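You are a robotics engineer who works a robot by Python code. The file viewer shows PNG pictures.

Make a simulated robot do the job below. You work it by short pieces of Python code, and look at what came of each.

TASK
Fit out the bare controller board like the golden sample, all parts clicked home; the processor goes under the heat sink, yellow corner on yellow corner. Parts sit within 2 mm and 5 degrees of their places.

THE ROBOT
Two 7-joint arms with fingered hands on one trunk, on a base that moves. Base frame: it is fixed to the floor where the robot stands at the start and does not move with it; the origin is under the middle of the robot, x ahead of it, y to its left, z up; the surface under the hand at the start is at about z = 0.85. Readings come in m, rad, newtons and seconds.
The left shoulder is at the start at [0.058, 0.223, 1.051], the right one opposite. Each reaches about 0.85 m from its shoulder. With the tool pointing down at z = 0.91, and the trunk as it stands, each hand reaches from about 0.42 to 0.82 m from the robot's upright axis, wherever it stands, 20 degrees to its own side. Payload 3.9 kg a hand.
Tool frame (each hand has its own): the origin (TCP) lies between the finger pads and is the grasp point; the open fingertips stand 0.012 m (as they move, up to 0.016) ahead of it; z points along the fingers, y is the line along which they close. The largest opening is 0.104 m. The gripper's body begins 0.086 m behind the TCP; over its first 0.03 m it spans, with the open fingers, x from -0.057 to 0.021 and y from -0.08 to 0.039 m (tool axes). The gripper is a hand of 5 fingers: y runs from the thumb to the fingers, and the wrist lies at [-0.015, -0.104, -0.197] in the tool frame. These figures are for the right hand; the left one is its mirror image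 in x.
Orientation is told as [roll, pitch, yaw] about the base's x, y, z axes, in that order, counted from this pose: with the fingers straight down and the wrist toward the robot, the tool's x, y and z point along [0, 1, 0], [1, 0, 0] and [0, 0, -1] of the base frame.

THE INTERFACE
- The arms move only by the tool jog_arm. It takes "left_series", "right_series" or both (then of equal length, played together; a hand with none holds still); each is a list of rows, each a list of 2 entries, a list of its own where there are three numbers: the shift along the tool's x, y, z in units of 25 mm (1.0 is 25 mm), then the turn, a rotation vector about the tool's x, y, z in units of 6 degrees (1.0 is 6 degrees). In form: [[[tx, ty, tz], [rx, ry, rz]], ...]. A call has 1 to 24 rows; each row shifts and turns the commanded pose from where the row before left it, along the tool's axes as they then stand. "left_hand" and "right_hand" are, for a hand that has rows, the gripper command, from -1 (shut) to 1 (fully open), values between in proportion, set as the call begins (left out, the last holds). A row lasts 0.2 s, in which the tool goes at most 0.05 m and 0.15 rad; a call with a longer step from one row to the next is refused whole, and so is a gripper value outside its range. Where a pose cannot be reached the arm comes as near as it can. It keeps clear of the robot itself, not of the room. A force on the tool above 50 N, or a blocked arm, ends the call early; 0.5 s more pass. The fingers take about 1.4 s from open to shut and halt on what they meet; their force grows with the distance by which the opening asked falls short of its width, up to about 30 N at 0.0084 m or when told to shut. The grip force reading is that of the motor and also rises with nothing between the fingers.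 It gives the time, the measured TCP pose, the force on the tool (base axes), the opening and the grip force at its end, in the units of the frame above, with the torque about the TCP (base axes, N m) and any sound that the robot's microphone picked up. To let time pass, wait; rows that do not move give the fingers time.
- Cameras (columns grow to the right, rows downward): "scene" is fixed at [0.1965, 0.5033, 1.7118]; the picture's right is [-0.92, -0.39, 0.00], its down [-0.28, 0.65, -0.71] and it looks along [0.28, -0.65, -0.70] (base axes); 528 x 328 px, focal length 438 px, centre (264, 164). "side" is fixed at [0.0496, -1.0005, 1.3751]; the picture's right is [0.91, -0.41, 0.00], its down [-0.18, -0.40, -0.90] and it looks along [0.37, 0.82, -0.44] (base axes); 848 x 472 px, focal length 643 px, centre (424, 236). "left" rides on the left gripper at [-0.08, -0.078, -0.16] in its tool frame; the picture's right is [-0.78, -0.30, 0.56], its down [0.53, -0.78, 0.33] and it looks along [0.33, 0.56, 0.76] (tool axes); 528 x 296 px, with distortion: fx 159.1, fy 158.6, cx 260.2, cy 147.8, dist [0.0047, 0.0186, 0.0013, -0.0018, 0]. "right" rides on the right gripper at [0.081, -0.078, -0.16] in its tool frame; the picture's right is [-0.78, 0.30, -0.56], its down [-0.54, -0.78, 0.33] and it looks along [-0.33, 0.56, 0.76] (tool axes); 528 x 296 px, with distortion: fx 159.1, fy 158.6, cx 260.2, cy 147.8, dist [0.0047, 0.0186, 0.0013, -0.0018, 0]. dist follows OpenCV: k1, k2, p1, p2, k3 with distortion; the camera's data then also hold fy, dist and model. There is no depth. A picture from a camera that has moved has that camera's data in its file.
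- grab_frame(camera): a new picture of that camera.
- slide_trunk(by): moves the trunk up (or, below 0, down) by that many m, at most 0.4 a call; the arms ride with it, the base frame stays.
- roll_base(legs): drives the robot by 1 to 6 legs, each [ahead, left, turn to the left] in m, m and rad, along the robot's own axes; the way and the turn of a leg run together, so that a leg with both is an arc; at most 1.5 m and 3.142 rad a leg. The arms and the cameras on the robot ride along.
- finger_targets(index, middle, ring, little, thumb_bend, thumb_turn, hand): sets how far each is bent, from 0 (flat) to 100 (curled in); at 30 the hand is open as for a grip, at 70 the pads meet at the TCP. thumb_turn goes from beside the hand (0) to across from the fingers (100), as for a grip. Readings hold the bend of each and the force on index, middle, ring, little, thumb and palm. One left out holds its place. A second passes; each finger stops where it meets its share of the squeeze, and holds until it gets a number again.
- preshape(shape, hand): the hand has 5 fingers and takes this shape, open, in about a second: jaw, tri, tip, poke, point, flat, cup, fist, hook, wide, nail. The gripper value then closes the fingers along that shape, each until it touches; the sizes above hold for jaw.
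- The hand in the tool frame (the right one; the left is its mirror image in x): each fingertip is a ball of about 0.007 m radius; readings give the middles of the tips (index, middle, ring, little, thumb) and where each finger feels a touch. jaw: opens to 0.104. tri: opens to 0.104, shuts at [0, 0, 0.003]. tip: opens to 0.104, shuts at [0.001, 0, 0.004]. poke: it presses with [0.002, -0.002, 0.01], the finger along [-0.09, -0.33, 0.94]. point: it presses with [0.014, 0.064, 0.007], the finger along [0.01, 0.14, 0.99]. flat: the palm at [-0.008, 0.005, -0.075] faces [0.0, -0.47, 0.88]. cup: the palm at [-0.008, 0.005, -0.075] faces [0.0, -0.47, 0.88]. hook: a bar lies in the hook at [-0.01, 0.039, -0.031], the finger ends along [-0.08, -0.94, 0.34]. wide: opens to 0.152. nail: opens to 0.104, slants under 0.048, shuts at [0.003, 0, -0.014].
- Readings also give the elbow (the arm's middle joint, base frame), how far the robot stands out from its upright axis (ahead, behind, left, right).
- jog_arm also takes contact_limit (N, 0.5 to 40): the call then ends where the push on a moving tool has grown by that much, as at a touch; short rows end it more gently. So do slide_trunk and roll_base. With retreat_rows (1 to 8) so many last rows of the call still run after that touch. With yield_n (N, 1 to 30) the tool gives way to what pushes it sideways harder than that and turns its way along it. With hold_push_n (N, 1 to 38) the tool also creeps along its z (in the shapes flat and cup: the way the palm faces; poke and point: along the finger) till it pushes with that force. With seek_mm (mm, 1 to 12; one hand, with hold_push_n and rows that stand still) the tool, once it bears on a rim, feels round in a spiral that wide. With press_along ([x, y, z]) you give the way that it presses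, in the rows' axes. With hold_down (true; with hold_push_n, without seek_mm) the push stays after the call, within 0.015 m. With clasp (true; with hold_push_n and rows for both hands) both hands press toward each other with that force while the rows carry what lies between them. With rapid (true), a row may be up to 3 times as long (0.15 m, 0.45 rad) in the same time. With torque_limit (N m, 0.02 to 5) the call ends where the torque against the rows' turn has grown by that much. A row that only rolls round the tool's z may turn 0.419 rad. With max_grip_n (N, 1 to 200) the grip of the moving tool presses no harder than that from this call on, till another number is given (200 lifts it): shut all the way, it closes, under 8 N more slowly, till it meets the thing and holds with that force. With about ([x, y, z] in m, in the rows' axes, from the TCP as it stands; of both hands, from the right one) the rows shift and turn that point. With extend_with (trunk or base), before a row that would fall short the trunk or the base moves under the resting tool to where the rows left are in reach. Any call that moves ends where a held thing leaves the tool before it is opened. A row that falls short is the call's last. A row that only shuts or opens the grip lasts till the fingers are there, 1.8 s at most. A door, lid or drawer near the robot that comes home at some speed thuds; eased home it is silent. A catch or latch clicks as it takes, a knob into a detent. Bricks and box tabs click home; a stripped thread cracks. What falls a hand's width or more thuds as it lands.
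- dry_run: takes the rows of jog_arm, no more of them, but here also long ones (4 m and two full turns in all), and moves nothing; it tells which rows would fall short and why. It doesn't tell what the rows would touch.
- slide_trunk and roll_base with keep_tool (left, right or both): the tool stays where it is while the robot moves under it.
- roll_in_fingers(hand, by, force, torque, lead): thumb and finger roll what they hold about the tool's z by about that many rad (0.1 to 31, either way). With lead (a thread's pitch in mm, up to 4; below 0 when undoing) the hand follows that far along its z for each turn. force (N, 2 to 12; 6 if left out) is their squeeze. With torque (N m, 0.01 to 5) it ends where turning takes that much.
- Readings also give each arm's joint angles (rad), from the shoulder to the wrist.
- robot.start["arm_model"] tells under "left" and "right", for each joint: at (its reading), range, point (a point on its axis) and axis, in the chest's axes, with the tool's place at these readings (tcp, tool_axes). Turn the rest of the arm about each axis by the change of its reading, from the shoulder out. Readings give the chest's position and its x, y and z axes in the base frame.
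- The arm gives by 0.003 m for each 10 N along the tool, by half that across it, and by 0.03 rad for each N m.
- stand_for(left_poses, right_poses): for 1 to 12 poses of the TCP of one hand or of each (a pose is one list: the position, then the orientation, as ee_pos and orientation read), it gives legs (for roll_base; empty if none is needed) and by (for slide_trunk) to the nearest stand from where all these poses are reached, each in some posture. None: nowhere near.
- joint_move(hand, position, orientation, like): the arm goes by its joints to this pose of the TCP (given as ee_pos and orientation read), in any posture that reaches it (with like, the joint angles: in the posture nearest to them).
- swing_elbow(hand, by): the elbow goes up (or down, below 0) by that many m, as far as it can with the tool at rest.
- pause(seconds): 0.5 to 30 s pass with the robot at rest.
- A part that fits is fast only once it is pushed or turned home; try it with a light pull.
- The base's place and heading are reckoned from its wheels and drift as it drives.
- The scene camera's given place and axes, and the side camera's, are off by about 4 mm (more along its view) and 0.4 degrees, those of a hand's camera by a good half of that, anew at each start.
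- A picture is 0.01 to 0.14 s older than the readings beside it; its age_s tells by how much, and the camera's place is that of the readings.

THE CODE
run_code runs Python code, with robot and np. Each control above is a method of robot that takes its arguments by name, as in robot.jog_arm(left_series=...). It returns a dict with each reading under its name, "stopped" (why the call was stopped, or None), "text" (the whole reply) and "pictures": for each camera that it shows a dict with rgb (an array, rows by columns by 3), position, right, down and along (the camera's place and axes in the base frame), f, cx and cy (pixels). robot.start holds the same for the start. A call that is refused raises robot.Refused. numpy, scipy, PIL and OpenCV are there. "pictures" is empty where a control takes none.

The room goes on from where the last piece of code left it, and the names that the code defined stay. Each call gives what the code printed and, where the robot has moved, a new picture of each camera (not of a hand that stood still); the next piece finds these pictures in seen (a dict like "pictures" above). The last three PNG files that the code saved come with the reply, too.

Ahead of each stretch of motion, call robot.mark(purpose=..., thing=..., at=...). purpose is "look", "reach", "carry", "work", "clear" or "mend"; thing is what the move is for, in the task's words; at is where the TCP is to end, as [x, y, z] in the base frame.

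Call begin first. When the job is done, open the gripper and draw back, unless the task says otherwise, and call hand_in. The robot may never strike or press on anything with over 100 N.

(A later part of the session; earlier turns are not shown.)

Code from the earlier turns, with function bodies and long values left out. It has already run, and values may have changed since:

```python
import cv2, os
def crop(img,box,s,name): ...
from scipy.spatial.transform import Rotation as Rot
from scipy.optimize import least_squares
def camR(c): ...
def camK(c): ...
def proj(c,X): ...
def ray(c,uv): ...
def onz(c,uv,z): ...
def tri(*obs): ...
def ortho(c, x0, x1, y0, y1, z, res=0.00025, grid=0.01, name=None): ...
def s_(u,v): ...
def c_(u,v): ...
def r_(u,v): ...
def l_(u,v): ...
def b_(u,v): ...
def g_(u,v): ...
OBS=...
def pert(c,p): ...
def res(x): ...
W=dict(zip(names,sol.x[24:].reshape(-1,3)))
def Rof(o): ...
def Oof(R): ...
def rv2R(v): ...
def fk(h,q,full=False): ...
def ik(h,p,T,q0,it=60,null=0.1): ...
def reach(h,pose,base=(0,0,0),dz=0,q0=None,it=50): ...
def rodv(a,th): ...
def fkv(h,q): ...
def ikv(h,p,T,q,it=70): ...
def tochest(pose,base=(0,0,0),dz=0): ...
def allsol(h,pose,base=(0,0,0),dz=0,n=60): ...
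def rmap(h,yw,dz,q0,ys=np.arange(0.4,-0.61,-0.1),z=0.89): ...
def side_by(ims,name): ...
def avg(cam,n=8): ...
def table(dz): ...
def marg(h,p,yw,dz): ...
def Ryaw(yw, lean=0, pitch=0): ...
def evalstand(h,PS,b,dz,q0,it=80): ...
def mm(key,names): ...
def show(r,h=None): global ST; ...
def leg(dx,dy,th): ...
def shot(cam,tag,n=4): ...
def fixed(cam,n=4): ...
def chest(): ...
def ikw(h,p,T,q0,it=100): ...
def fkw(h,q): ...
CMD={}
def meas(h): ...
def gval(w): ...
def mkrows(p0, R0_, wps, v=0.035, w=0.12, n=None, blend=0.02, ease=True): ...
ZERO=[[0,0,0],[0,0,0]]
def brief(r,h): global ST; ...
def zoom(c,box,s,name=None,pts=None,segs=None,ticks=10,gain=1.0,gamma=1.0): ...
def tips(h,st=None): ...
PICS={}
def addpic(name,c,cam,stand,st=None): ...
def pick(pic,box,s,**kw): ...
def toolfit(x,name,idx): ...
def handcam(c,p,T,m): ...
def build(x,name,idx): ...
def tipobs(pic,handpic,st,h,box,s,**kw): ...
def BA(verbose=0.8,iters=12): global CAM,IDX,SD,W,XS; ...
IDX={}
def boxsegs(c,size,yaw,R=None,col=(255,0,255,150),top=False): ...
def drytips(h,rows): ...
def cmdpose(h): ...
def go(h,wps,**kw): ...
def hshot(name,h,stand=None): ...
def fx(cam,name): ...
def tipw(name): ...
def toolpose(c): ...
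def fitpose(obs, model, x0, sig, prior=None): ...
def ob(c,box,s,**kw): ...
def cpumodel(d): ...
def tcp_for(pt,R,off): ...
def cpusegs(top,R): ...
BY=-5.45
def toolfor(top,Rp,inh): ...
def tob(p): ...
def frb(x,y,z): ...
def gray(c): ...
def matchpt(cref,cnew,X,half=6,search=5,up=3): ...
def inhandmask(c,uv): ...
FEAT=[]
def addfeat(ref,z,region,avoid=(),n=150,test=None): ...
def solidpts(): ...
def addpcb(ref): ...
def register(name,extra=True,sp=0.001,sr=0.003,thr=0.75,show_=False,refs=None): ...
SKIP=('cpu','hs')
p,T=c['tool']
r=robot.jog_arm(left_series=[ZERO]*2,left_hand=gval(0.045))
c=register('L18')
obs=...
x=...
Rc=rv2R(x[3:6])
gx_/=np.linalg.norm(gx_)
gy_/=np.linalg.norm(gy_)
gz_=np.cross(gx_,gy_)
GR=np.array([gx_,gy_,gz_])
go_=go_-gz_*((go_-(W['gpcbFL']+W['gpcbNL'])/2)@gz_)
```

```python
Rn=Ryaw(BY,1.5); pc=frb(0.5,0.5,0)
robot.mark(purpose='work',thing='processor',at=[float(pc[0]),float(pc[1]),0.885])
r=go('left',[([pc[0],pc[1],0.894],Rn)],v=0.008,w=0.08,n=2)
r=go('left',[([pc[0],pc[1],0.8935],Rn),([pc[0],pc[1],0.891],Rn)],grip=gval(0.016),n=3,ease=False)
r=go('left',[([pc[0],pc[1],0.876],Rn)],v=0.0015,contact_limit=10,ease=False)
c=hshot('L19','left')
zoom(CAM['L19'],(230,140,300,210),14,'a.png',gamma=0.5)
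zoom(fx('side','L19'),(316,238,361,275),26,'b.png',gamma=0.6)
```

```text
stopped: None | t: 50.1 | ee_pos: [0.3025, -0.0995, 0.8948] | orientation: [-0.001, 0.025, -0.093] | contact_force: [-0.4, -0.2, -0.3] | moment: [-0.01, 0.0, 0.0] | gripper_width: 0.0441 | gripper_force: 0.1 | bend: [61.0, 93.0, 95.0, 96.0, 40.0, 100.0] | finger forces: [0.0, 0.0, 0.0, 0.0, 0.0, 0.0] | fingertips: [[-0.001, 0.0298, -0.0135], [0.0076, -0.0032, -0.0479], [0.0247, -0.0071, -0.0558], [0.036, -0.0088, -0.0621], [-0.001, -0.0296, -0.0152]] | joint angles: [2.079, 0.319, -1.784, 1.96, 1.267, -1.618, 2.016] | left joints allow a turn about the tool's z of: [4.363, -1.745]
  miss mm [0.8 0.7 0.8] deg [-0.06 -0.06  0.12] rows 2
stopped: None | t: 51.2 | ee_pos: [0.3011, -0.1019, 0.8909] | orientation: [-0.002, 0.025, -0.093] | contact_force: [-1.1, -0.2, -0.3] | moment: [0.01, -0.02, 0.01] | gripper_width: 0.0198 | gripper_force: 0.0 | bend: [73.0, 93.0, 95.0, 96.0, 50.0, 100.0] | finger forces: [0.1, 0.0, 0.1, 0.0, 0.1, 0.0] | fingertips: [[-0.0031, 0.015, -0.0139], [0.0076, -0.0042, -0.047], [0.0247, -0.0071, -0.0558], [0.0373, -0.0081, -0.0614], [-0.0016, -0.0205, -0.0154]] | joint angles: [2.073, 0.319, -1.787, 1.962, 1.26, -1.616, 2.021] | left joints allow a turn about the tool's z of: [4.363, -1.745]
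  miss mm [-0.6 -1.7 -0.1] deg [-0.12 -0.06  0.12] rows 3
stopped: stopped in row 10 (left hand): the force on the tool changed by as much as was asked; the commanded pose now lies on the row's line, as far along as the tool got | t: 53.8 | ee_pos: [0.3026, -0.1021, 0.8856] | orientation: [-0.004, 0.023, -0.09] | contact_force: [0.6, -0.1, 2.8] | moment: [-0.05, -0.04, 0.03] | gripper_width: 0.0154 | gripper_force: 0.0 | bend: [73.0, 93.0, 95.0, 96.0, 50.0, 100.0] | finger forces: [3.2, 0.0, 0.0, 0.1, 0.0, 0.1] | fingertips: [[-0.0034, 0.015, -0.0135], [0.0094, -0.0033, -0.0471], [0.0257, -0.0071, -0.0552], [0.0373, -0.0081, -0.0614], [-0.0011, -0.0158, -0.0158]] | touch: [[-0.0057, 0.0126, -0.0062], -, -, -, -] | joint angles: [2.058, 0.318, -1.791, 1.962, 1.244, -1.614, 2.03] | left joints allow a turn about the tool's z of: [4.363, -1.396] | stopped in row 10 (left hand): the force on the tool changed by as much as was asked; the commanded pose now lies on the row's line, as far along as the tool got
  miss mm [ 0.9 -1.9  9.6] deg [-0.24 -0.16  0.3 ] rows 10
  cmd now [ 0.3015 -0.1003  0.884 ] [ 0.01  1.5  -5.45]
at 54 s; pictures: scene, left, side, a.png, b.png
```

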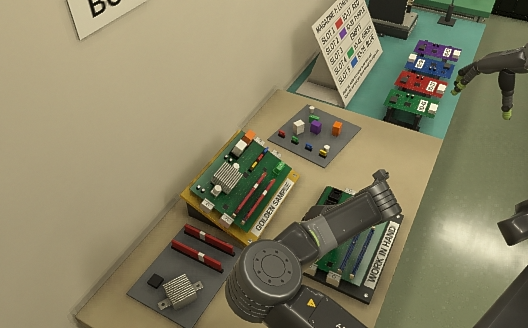

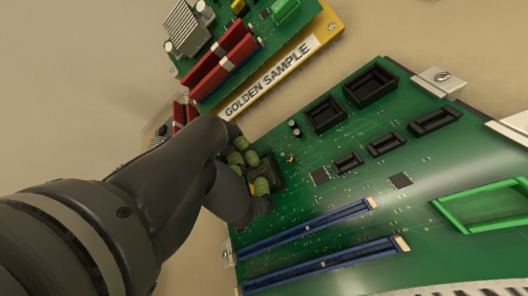

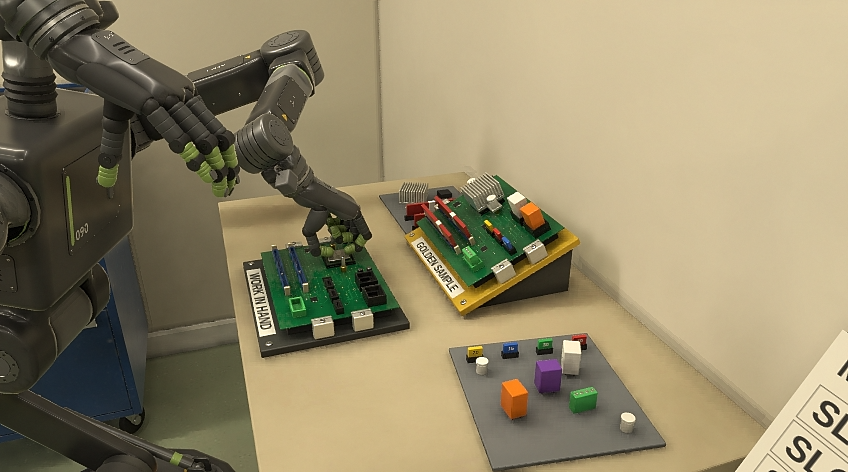

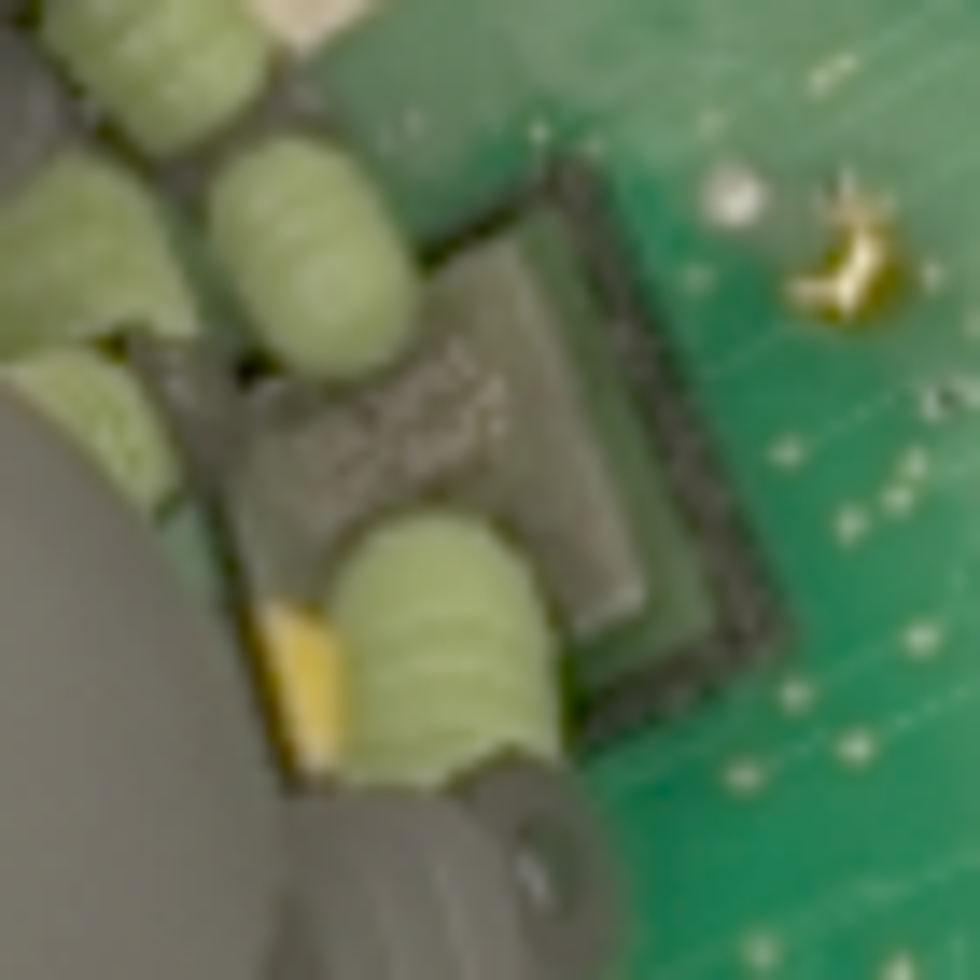

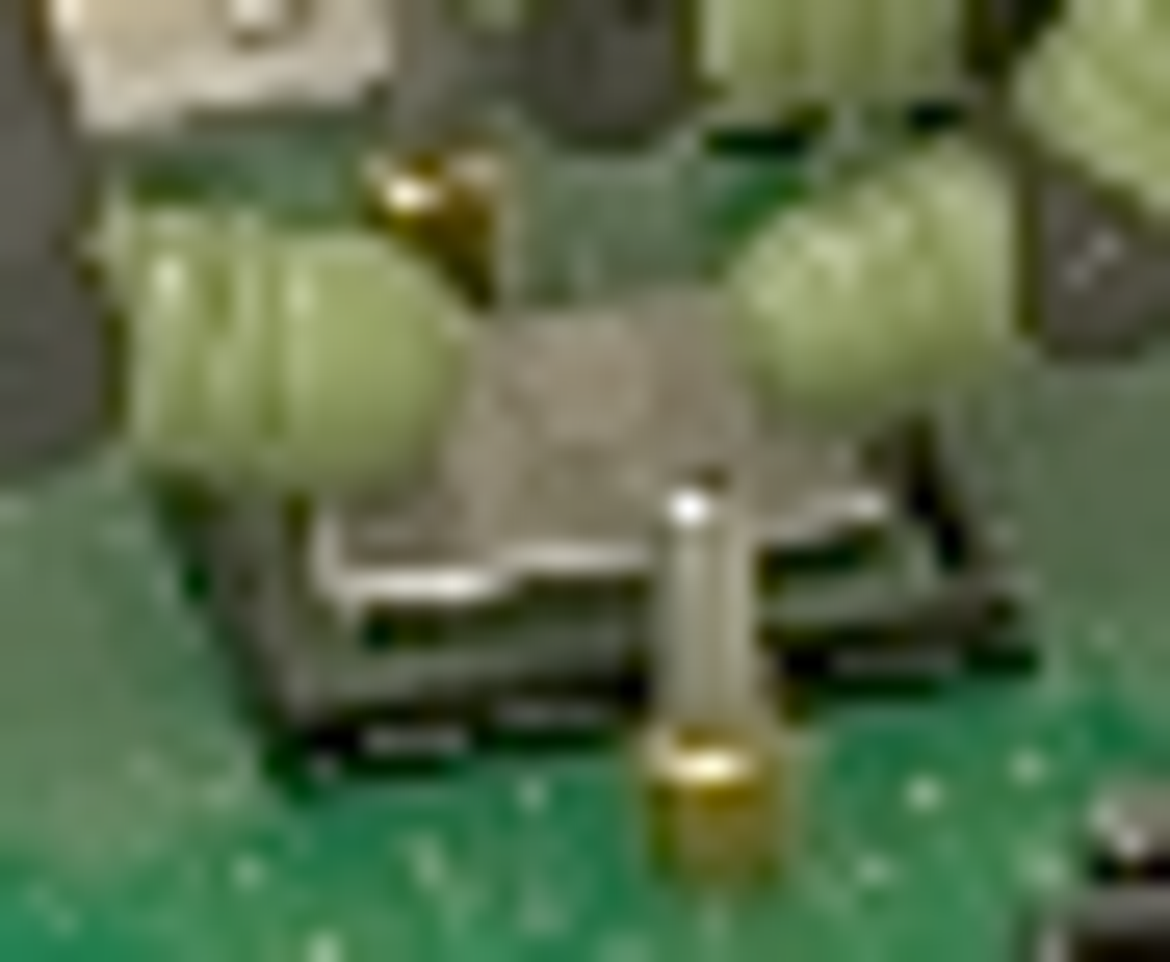

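```python
f=lambda c,box,s,u,v:(c,(box[0]+u/s,box[1]+v/s))
for a,b,d in(((45,520),(375,572),(675,1022)),((182,450),(525,540),(645,992)),((172,558),(422,625),(693,995))):
    X,e=tri(f(CAM['right'],(0,130),8,*a),f(CAM['side'],(300,220),16,*b),f(CAM['L1'],(200,30),5,*d)); print(tob(X),e)
for a,b in(((482,350),(590,331)),((639,233),(663,249)),((742,357),(768,326)),((563,475),(688,415))):
    X,e=tri(f(CAM['L2'],(240,0),5,*a),f(CAM['scene'],(115,120),6,*b)); print(np.round(GR@(X-go_)*1000,1),e)
print([W[k][2]-W['tlFL'][2] for k in('hsFL','hsFR','hsNR','hsNL','hsEarR','hsEarL')])
c=register('L19'); p,T=c['tool']; print(tob(p+T@np.array(ST['left_touch'][0])))
zoom(fx('scene','L19'),(140,255,220,320),16,'a.png',gamma=0.7)
```

```text
[-19.8  19.5 884.5] [array([0.2, 0.7]), array([ 0.3, -0.1]), array([-0.3,  0.2])]
[ -4.   18.4 886. ] [array([ 0.1, -0.1]), array([ 0.4, -0.1]), array([0.3, 0.3])]
[-18.7   3.  886.4] [array([0.8, 0.1]), array([-0. , -0.1]), array([-0.1,  0.2])]
[26.2 25.8 39. ] [array([-0. , -0.3]), array([0.1, 0.2])]
[ 25.6 -25.   40.8] [array([ 0. , -0.1]), array([0. , 0.1])]
[-26.2 -23.4  44.4] [array([-0., -0.]), array([0., 0.])]
[-24.4  28.2  36.9] [array([-0.2, -0.7]), array([0.3, 0.4])]
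[np.float64(0.03304415395473792), np.float64(0.032445626510768766), np.float64(0.031014129327060713), np.float64(0.031122808534378765), np.float64(0.006565715728362731), np.float64(0.005114307590526557)]
registered L19 94 pts, median px 0.18 shift mm [ 0.8 -0.6  0.2] mrad [-1.4  1.6  0.8] tcp [ 0.3028 -0.1017  0.885 ] - cmd [ 1.3 -1.4  1. ]
[ 14.5  -6.5 890.9]
at 54 s; pictures: a.png
```

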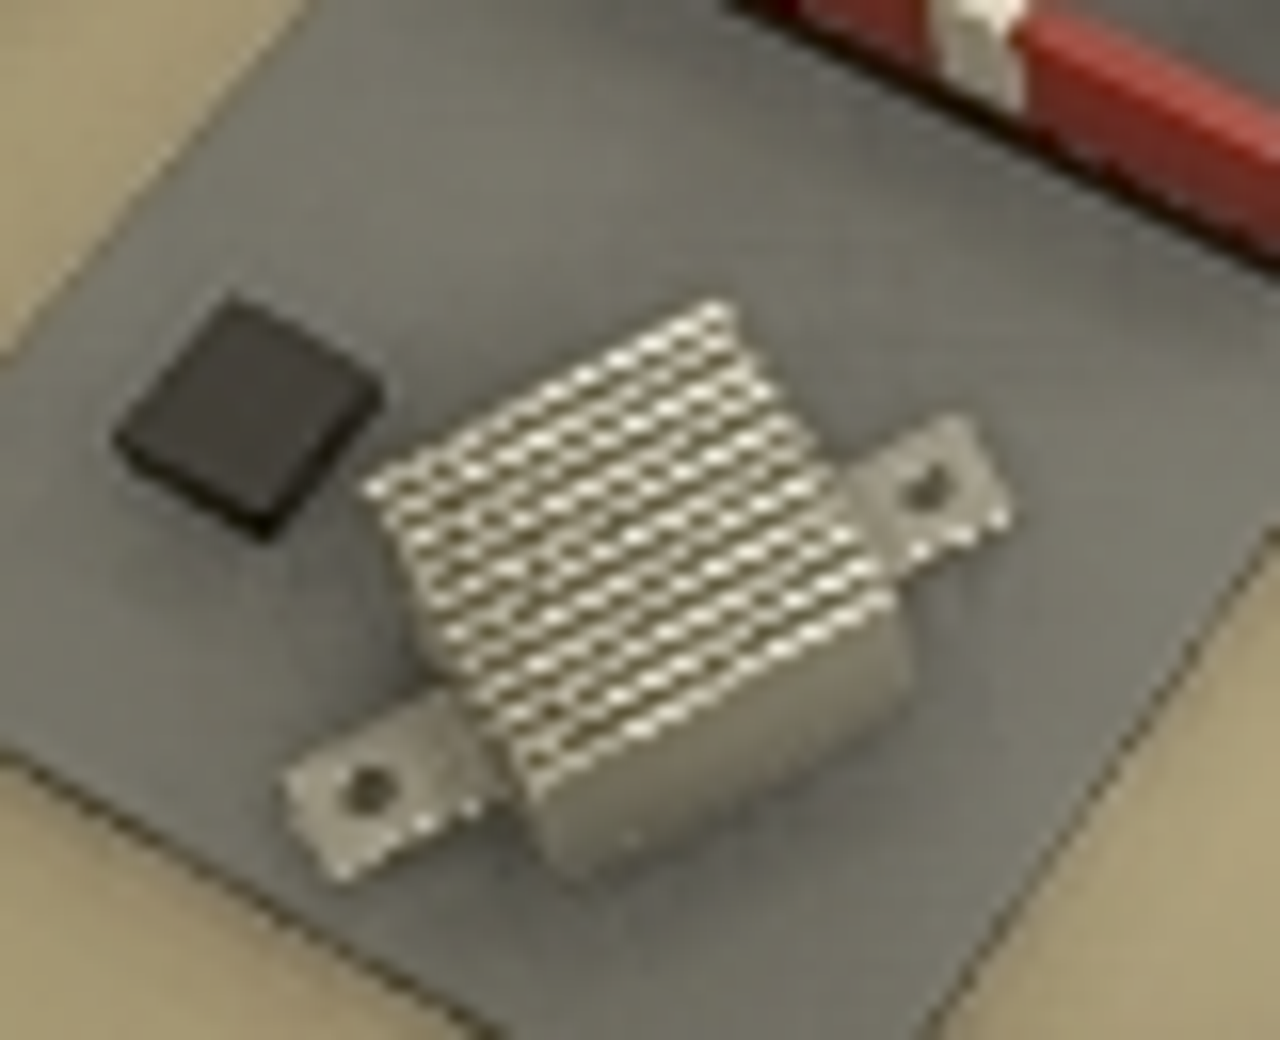

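```python
cs=fx('scene','L19')
hl=onz(cs,(140+370/16,255+790/16),0.8605); hr=onz(cs,(140+930/16,255+488/16),0.8605)
tops=[onz(cs,(140+u/16,255+v/16),0.8868) for u,v in((360,487),(725,295),(895,600),(530,790))]
HS=(hl+hr)/2; HY=np.degrees(np.arctan2(-(hl-hr)[0],(hl-hr)[1])); print(HS,HY,np.linalg.norm(hl-hr),np.mean(tops,0))
robot.mark(purpose='reach',thing='heat sink',at=[float(HS[0]),float(HS[1]),0.881])
p,R=CMD['left']
r=go('left',[(p+[0,0,0.045],None),([0.42,0.04,0.945],Ryaw(-20)),([HS[0]-0.003,HS[1]-0.003,0.925],Ryaw(HY))],v=0.035)
r=robot.preshape(shape='tri',hand='left'); brief(r,'left')
c=hshot('L20','left'); c=register('L20')
zoom(c,(215,110,365,260),8,'a.png',pts=W,gamma=0.7)
zoom(fx('side','L20'),(385,165,455,220),18,'b.png',gamma=0.7)
```

```text
[0.5418 0.1336 0.8605] -34.76533680147125 0.08209805132967635 [0.5415 0.1341 0.8868]
stopped: None | t: 57.3 | ee_pos: [0.5381, 0.1307, 0.9251] | orientation: [-0.003, 0.003, -0.609] | contact_force: [-0.6, 0.3, -0.6] | moment: [0.0, 0.0, 0.0] | gripper_width: 0.0165 | gripper_force: 0.0 | bend: [72.0, 93.0, 95.0, 96.0, 50.0, 100.0] | finger forces: [0.1, 0.0, 0.0, 0.0, 0.1, 0.0] | fingertips: [[-0.0028, 0.016, -0.0128], [0.0094, -0.0033, -0.0471], [0.0257, -0.0071, -0.0552], [0.0373, -0.0081, -0.0614], [-0.0029, -0.0158, -0.0146]] | joint angles: [2.058, 1.141, -1.765, 1.688, 1.436, -1.065, 0.473] | left joints allow a turn about the tool's z of: [1.92, -2.793]
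  miss mm [-0.7  0.1  0.1] deg [-0.04  0.24 -0.13] rows 13
stopped: None | t: 58.2 | ee_pos: [0.5382, 0.1308, 0.9251] | orientation: [-0.002, 0.003, -0.609] | contact_force: [-0.6, -0.5, -0.5] | moment: [-0.02, 0.03, 0.0] | gripper_width: 0.0921 | gripper_force: 0.0 | bend: [33.0, 36.0, 95.0, 96.0, 34.0, 97.0] | finger forces: [0.1, 0.1, 0.1, 0.0, 0.0, 0.0] | fingertips: [[-0.0073, 0.057, 0.0032], [0.0085, 0.0515, 0.0045], [0.0257, -0.0071, -0.0552], [0.0373, -0.0081, -0.0614], [-0.0008, -0.0566, 0.0019]] | joint angles: [2.058, 1.143, -1.765, 1.688, 1.436, -1.065, 0.473]
too few matches 0
at 58 s; pictures: scene, left, side, a.png, b.png
```

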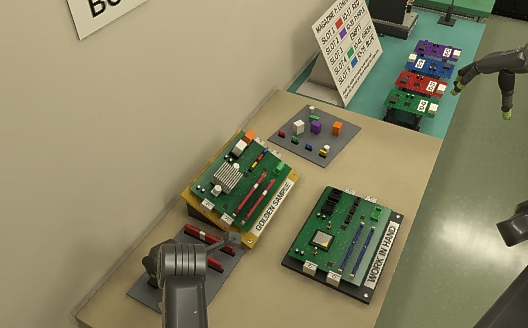

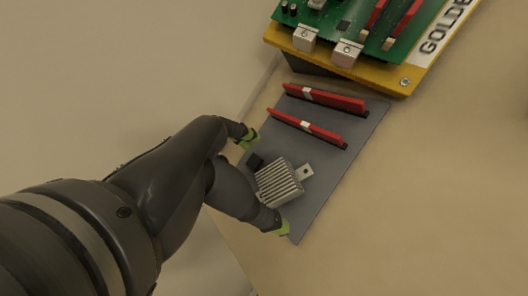

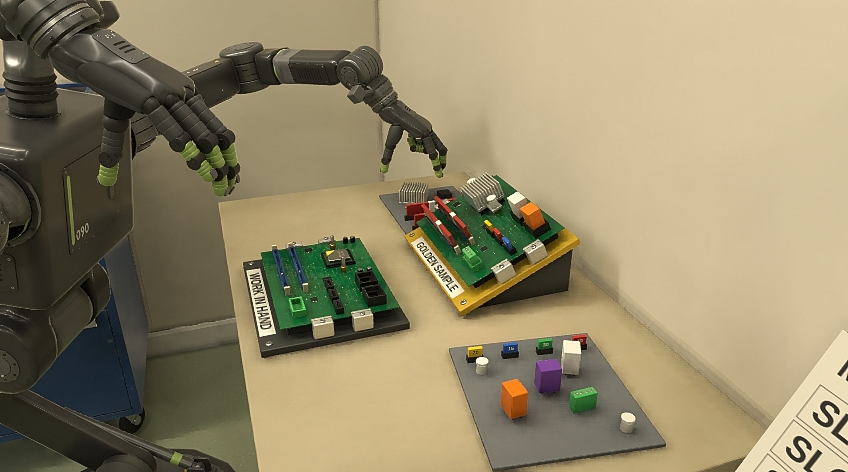

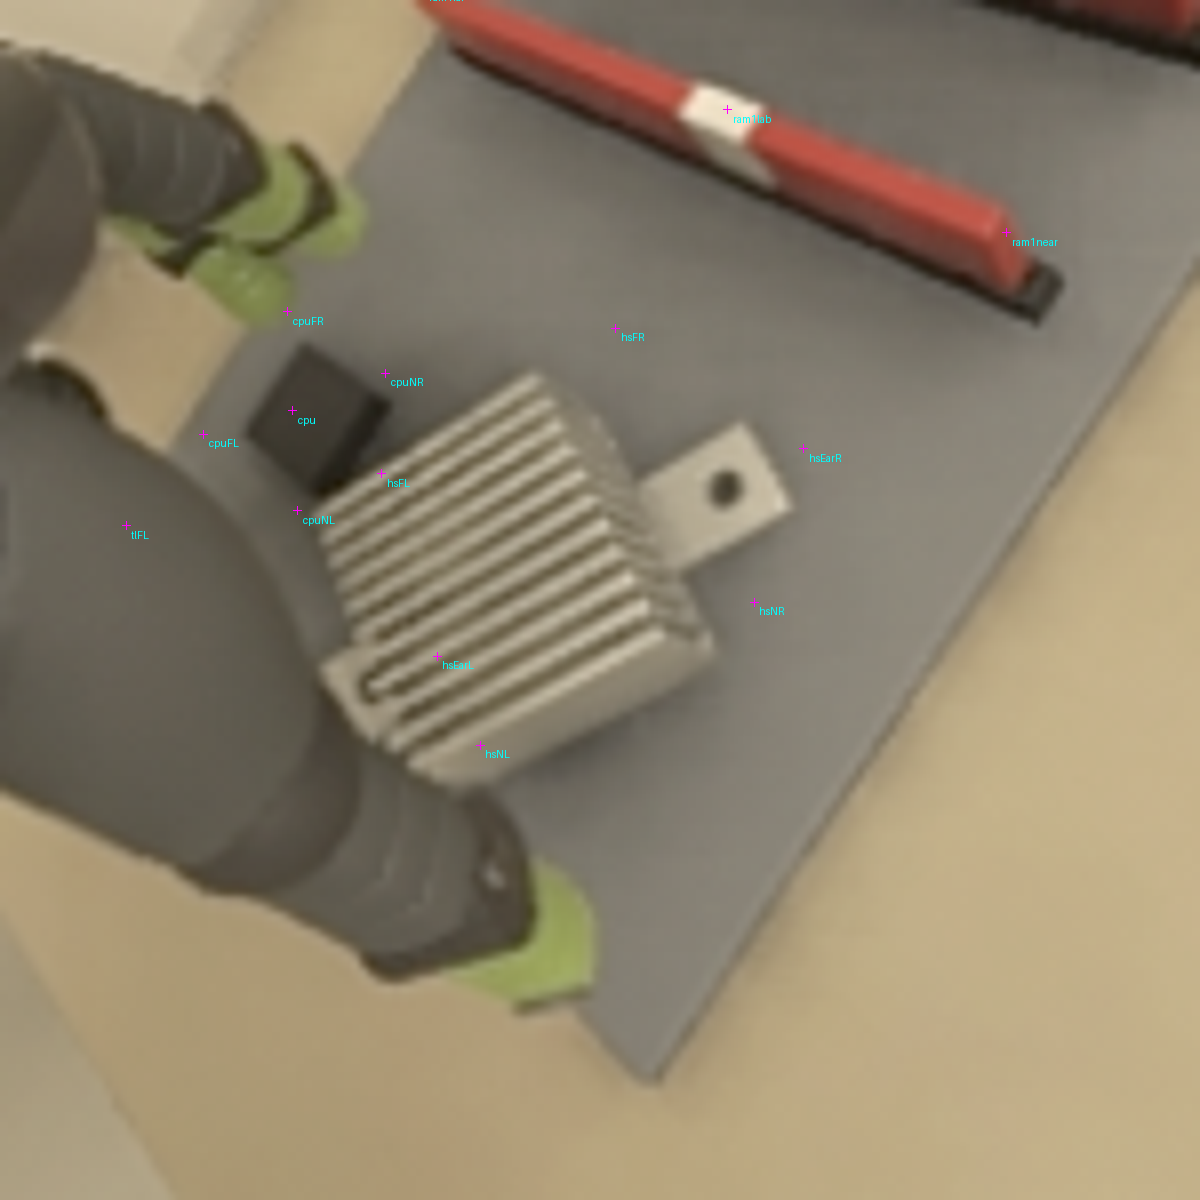

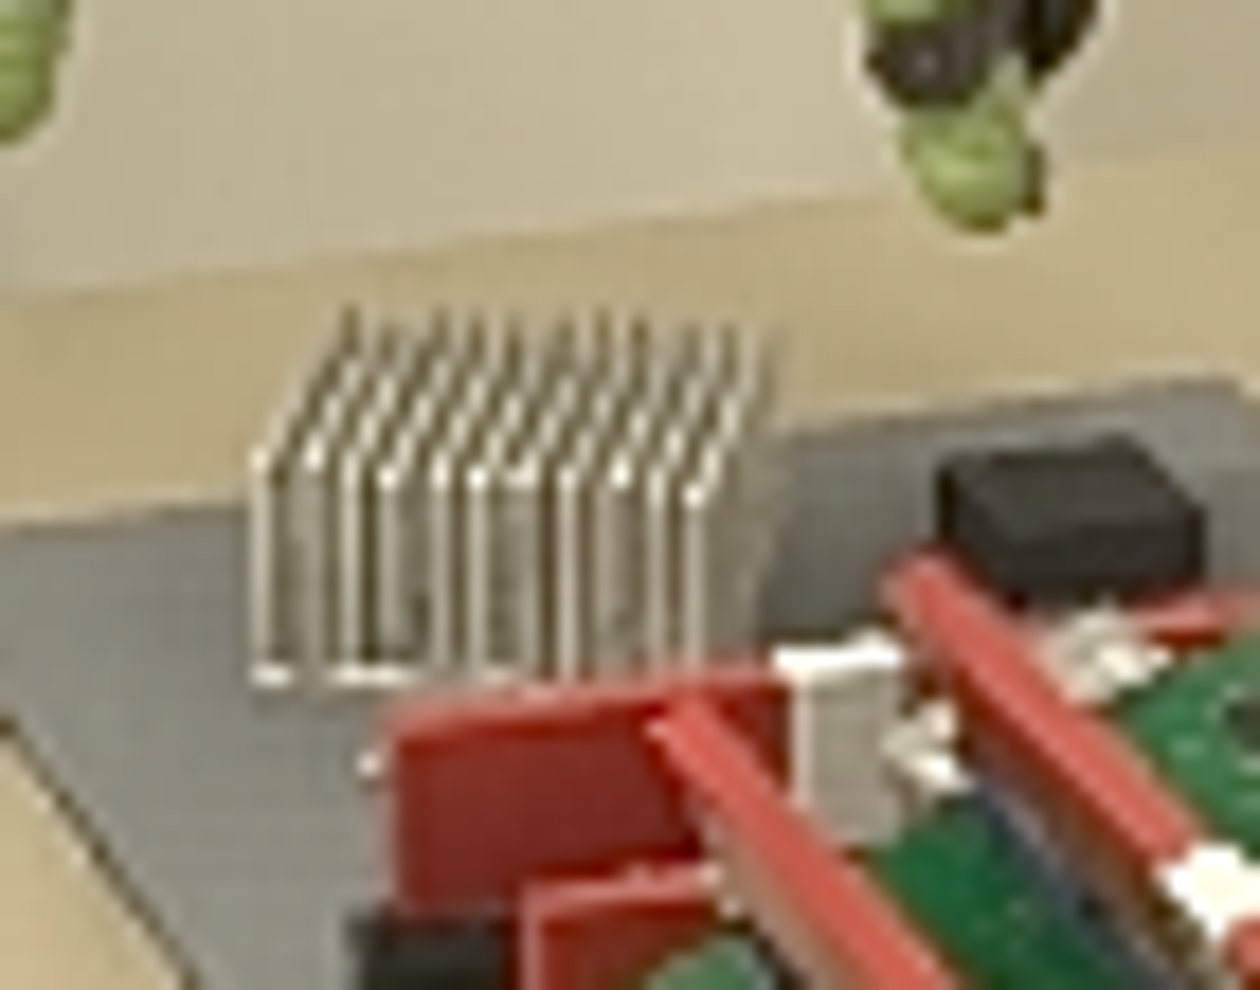

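```python
c=CAM['L20']; f2=lambda u,v,z:onz(c,(215+u/8,110+v/8),z)
a,b=f2(372,688,0.8605),f2(727,488,0.8605); print((a+b)/2,np.degrees(np.arctan2(-(a-b)[0],(a-b)[1])),np.linalg.norm(a-b))
t=[f2(540,368,0.8868),f2(665,638,0.8868),f2(312,512,0.8868)]; print((t[1]+t[2])/2,np.linalg.norm(t[0]-t[1]),np.linalg.norm(t[0]-t[2]),np.degrees(np.arctan2(-(t[2]-t[0])[0],(t[2]-t[0])[1])))
HS2=(HS+(a+b)/2+(t[1]+t[2])/2)/3; print(HS2)
if np.linalg.norm(HS2[:2]-HS[:2])<0.002:
    r=go('left',[([HS2[0],HS2[1],0.905],Ryaw(HY)),([HS2[0],HS2[1],0.8795],None)],grip=gval(0.066),v=0.012)
    r=robot.jog_arm(left_series=[ZERO],left_hand=-1,max_grip_n=12); brief(r,'left')
    c=hshot('L21','left')
    zoom(c,(215,120,335,240),10,'a.png',gamma=0.7)
```

```text
[0.5429 0.1342 0.8605] -34.43489252328172 0.08279479844606154
[0.5436 0.1342 0.8868] 0.05293015136916419 0.054137455122925414 -34.525542264091435
[0.5428 0.134  0.8693]
stopped: None | t: 59.9 | ee_pos: [0.5427, 0.1356, 0.8805] | orientation: [-0.003, 0.003, -0.609] | contact_force: [-0.7, 0.2, 0.1] | moment: [-0.01, 0.02, 0.0] | gripper_width: 0.0651 | gripper_force: 0.0 | bend: [45.0, 45.0, 95.0, 96.0, 45.0, 99.0] | finger forces: [0.0, 0.1, 0.0, 0.0, 0.0, 0.0] | fingertips: [[-0.0092, 0.0399, 0.0044], [0.0087, 0.0409, 0.0043], [0.0257, -0.0071, -0.0552], [0.0373, -0.0081, -0.0614], [-0.0003, -0.0408, 0.0031]] | joint angles: [1.965, 1.159, -1.782, 1.691, 1.379, -0.969, 0.485] | left joints allow a turn about the tool's z of: [1.92, -2.793]
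  miss mm [-0.1  1.6  1. ] deg [-0.04  0.24 -0.13] rows 6
stopped: None | t: 61.5 | ee_pos: [0.5427, 0.1356, 0.8793] | orientation: [-0.003, 0.003, -0.609] | contact_force: [0.3, 0.3, 0.0] | mean force: [-0.02, -0.06, -0.04] | moment: [-0.05, -0.04, 0.02] | gripper_width: 0.0453 | gripper_force: 12.4 | bend: [52.0, 52.0, 98.0, 99.0, 52.0, 100.0] | finger forces: [5.9, 6.1, 0.0, 0.1, 11.9, 0.0] | fingertips: [[-0.0094, 0.0304, 0.004], [0.0092, 0.0297, 0.0044], [0.0252, -0.0068, -0.0599], [0.0355, -0.0089, -0.0661], [-0.0002, -0.032, 0.0032]] | touch: [[-0.0093, 0.0249, 0.004], [0.0091, 0.025, 0.0043], -, -, [0.0003, -0.0271, 0.0031]] | joint angles: [1.965, 1.159, -1.782, 1.693, 1.377, -0.969, 0.487] | left joints allow a turn about the tool's z of: [1.92, -2.793]
at 61 s; pictures: scene, left, side, a.png
```

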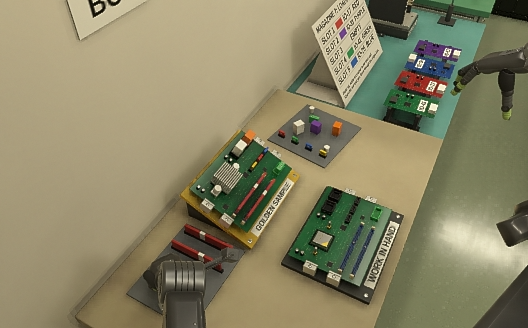

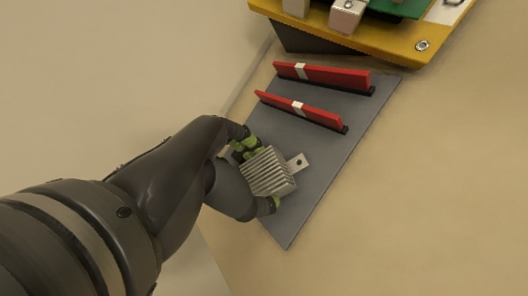

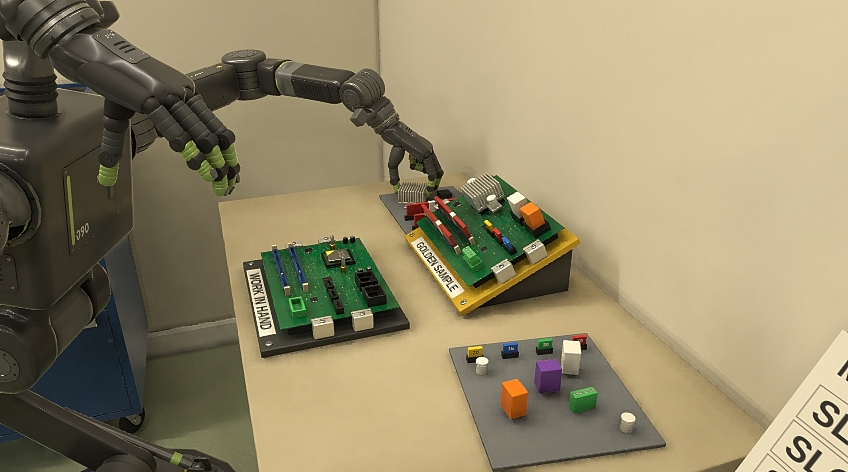

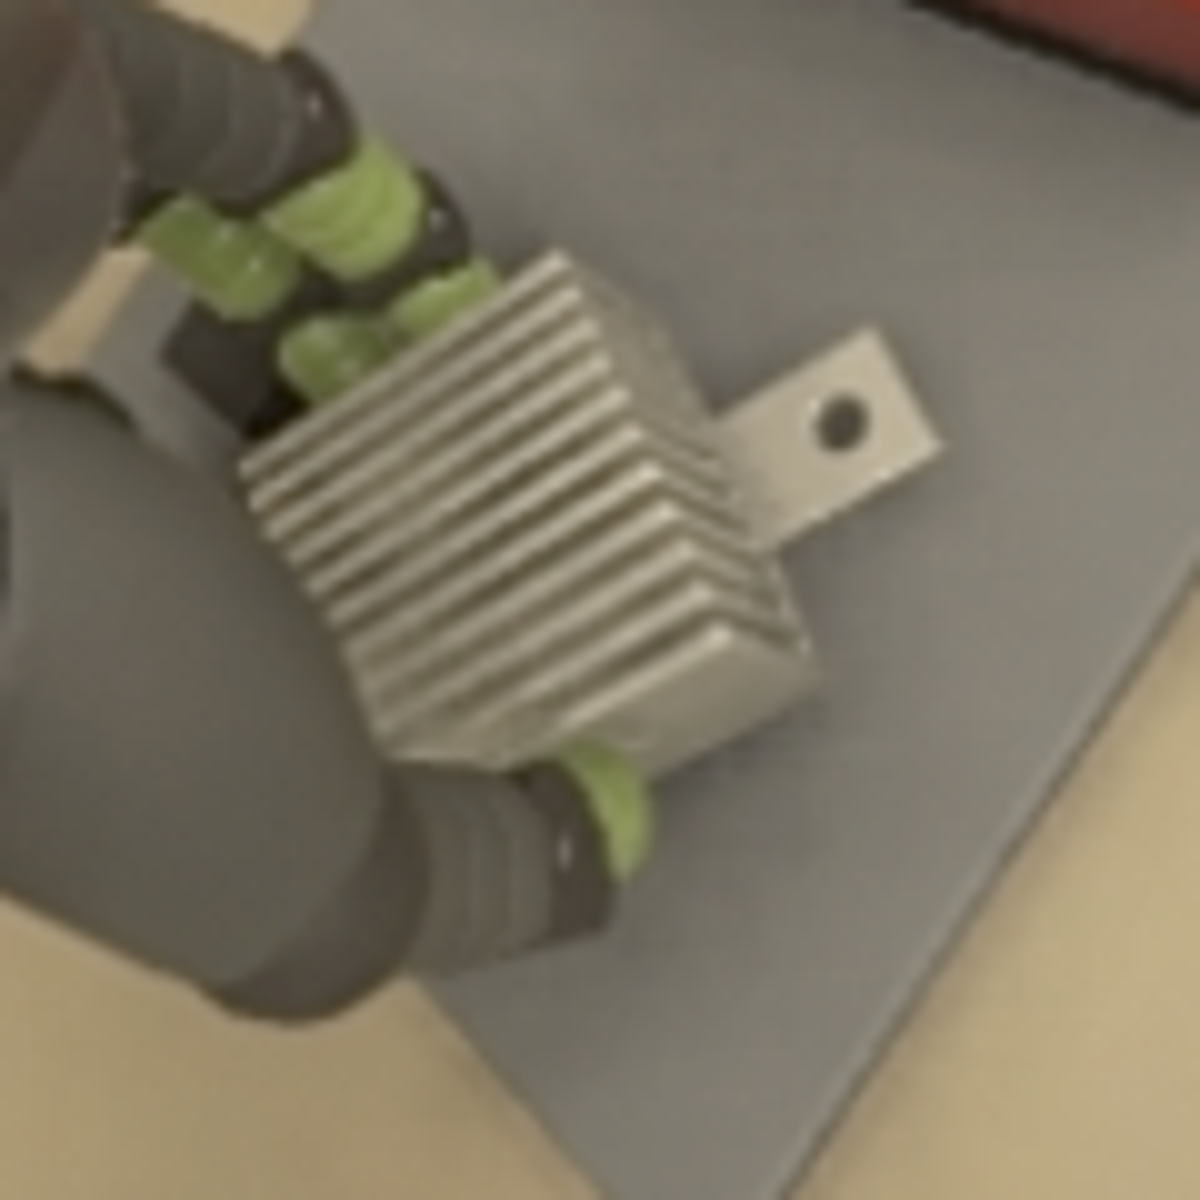

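```python
pc=frb(1.0,0.5,0)
robot.mark(purpose='carry',thing='heat sink',at=[float(pc[0]),float(pc[1]),0.916])
p,R=CMD['left']
r=go('left',[(p+[-0.002,0,0.05],None),([0.45,0.07,0.955],Ryaw(-22)),([pc[0]+0.005,pc[1]+0.005,0.958],Ryaw(BY)),([pc[0],pc[1],0.939],None)],v=0.028)
c=hshot('L22','left'); c=register('L22')
zoom(c,(215,120,335,240),10,'a.png',gamma=0.7,pts=W)
zoom(fx('side','L22'),(305,205,375,280),16,'b.png',gamma=0.7,pts=W)
```

```text
stopped: None | t: 66.0 | ee_pos: [0.3027, -0.0987, 0.9382] | orientation: [-0.003, -0.003, -0.098] | contact_force: [-0.2, -0.1, -1.3] | moment: [-0.03, -0.05, 0.01] | gripper_width: 0.0456 | gripper_force: 11.9 | bend: [53.0, 52.0, 100.0, 100.0, 52.0, 100.0] | finger forces: [5.9, 5.9, 0.0, 0.0, 11.8, 0.0] | fingertips: [[-0.0094, 0.0304, 0.004], [0.0092, 0.0297, 0.0044], [0.026, -0.0055, -0.0663], [0.0368, -0.0042, -0.0712], [-0.0002, -0.032, 0.0032]] | touch: [[-0.0085, 0.0249, 0.0032], [0.0088, 0.0253, 0.004], -, -, [-0.0004, -0.0265, 0.0025]] | joint angles: [2.166, 0.332, -1.724, 1.95, 1.342, -1.663, 1.958] | left joints allow a turn about the tool's z of: [4.363, -1.92]
  miss mm [ 0.5  1.5 -0.8] deg [-0.19 -0.15 -0.17] rows 17
registered L22 88 pts, median px 0.17 shift mm [ 1.3 -0.1  0.8] mrad [ 2.   1.1 -0.2] tcp [ 0.3038 -0.0997  0.9395] - cmd [1.5 0.5 0.5]
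at 66 s; pictures: scene, left, side, a.png, b.png
```

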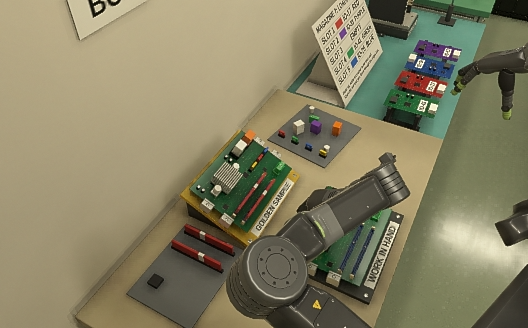

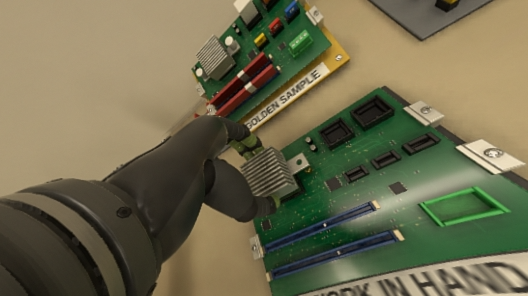

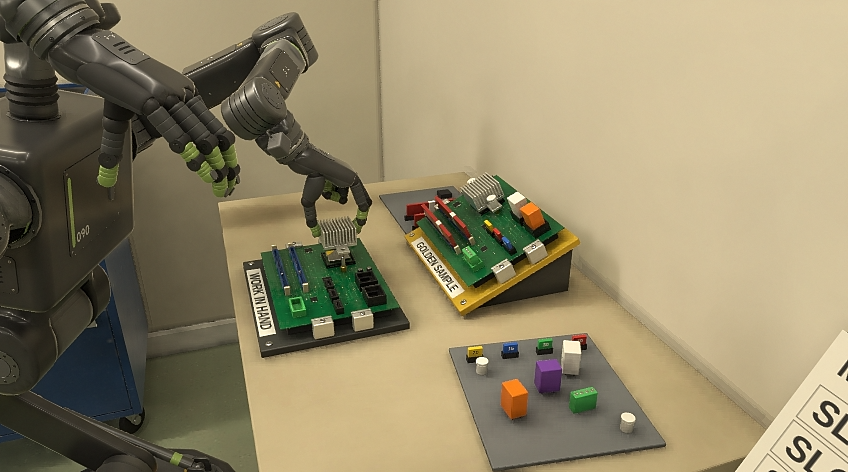

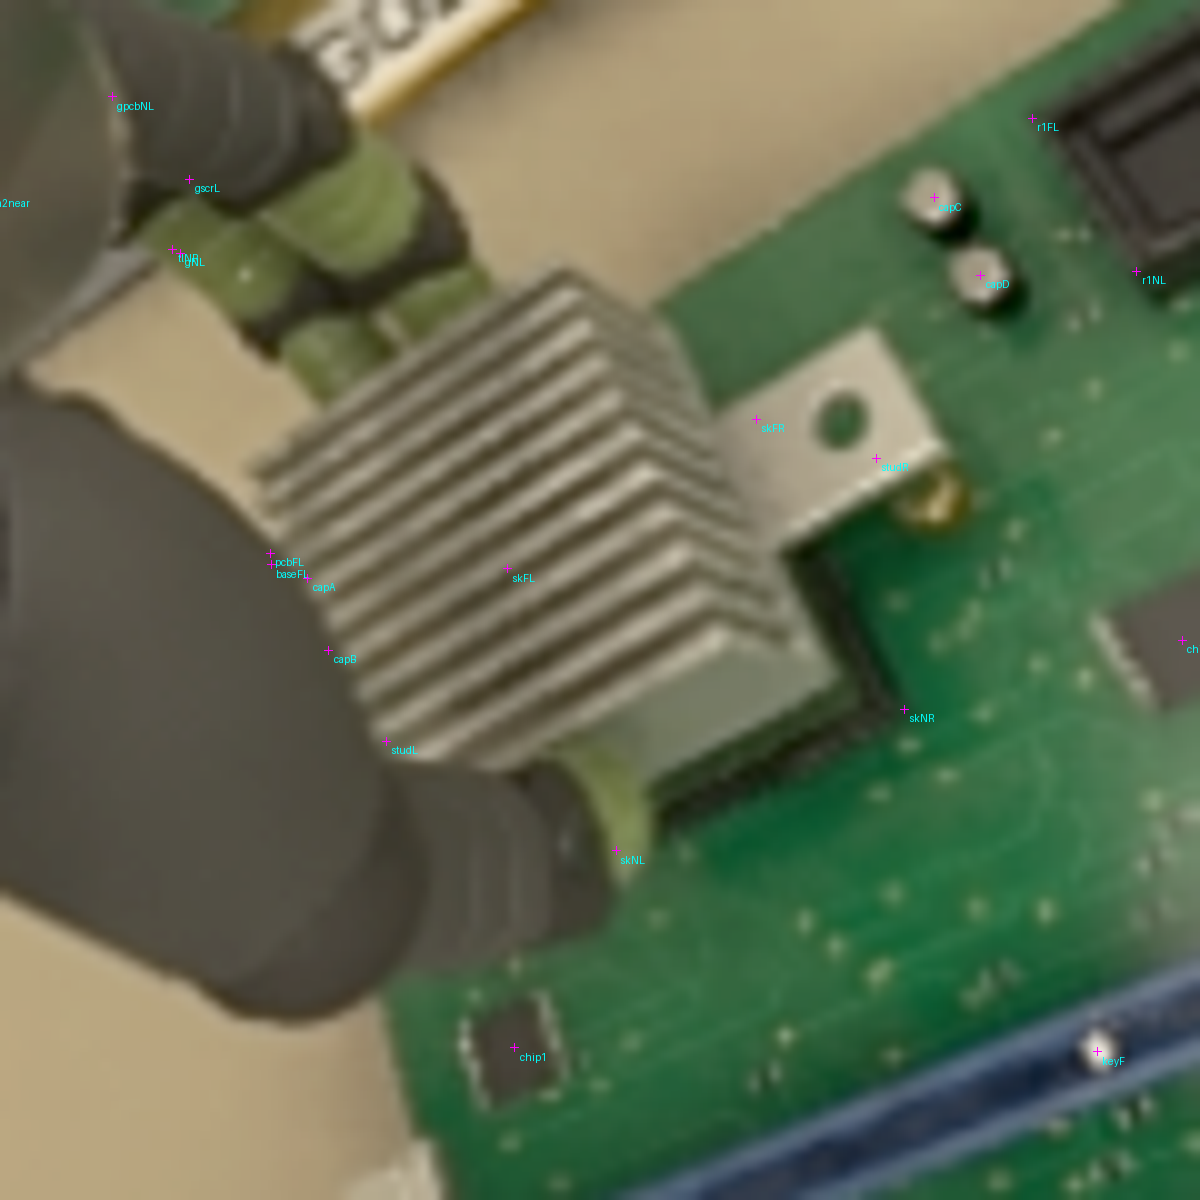

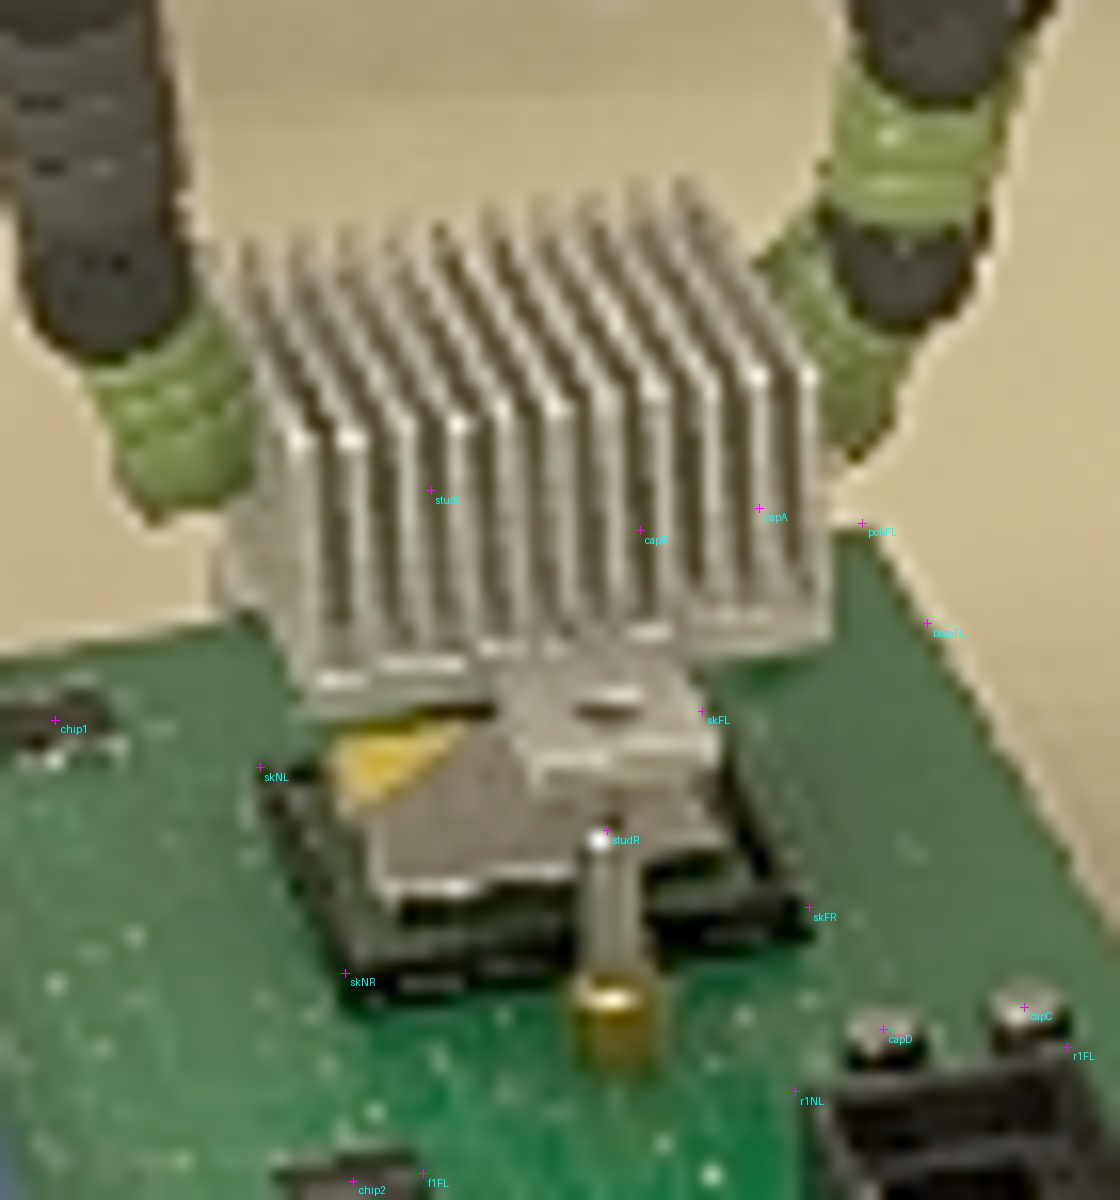

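```python
def hsmodel(d):
    he,ew,el,hb=d
    return dict(hole=np.array([0,-0.041,-he]),eF=np.array([ew,-el,-he]),eN=np.array([-ew,-el,-he]),FR=np.array([.026,-.026,0]),NR=np.array([-.026,-.026,0]),FL=np.array([.026,.026,0]),fNR=np.array([-.025,-.026,0]),fFR=np.array([.025,-.026,0]),bNR=np.array([-.026,-.026,-hb]),bFR=np.array([.026,-.026,-hb]))
obs=ob(c,(215,120),10,hole=(842,420),eF=(872,325),eN=(950,452),FR=(565,262),NR=(730,640),FL=(240,466),bNR=(838,682))+ob(CAM['side'],(305,205),16,fNR=(297,437),fFR=(808,372),hole=(608,705),eN=(530,772),eF=(720,742),bNR=(305,715),bFR=(832,638),FL=(690,175))
x=fitpose(obs,hsmodel,np.array([0.301,-0.1,0.946,0,0,-0.09,0.026,0.009,0.05,0.031]),np.array([1,1,1,1,1,1,0.003,0.002,0.002,0.002])); print(x)
Rc=rv2R(x[3:6]); print('rpy',np.degrees(Rot.from_matrix(Rc).as_euler('xyz')),'top',tob(x[:3]))
for s in(1,-1): print('hole',tob(x[:3]+Rc@[0,s*0.041,-x[9]]))
p,T=c['tool']; print('in tool',T.T@(x[:3]-p), np.degrees(Oof(T)))
print('stud',tob(tri((CAM['L17'],(230+915/16,140+205/16)),(CAM['L18'],(230+915/16,140+190/16)),(CAM['L19'],(230+735/14,140+196/14)),(CAM['side'],(305+608/16,205+838/16)))[0]))
```

```text
res [[0.1, 0.6], [0.3, -0.2], [-0.3, 0.0], [-0.4, -1.0], [0.0, 0.1], [0.3, 0.2], [0.1, 0.3], [0.4, 0.2], [0.1, 0.0], [-0.2, 0.4], [0.0, -0.3], [0.2, -0.1], [0.3, -0.1], [-0.2, 0.0], [0.2, -0.5]]
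sd [ 0.2  0.3  0.5 11.4  8.5  6.1  0.5  0.2  0.4  0.5]
[ 0.3017 -0.1013  0.9479  0.0024  0.0147 -0.0932  0.026   0.0094  0.0503  0.0292]
rpy [ 0.0989  0.8502 -5.3386] top [  0.5  -0.6 947.9]
hole [  0.   40.4 918.7]
hole [  0.2 -41.6 918.6]
in tool [-0.0018 -0.0019 -0.0084] [ 0.0173 -0.0534 -5.7178]
stud [  0.2 -40.7 907.7]
at 66 s; pictures: none, as the robot has not moved
```

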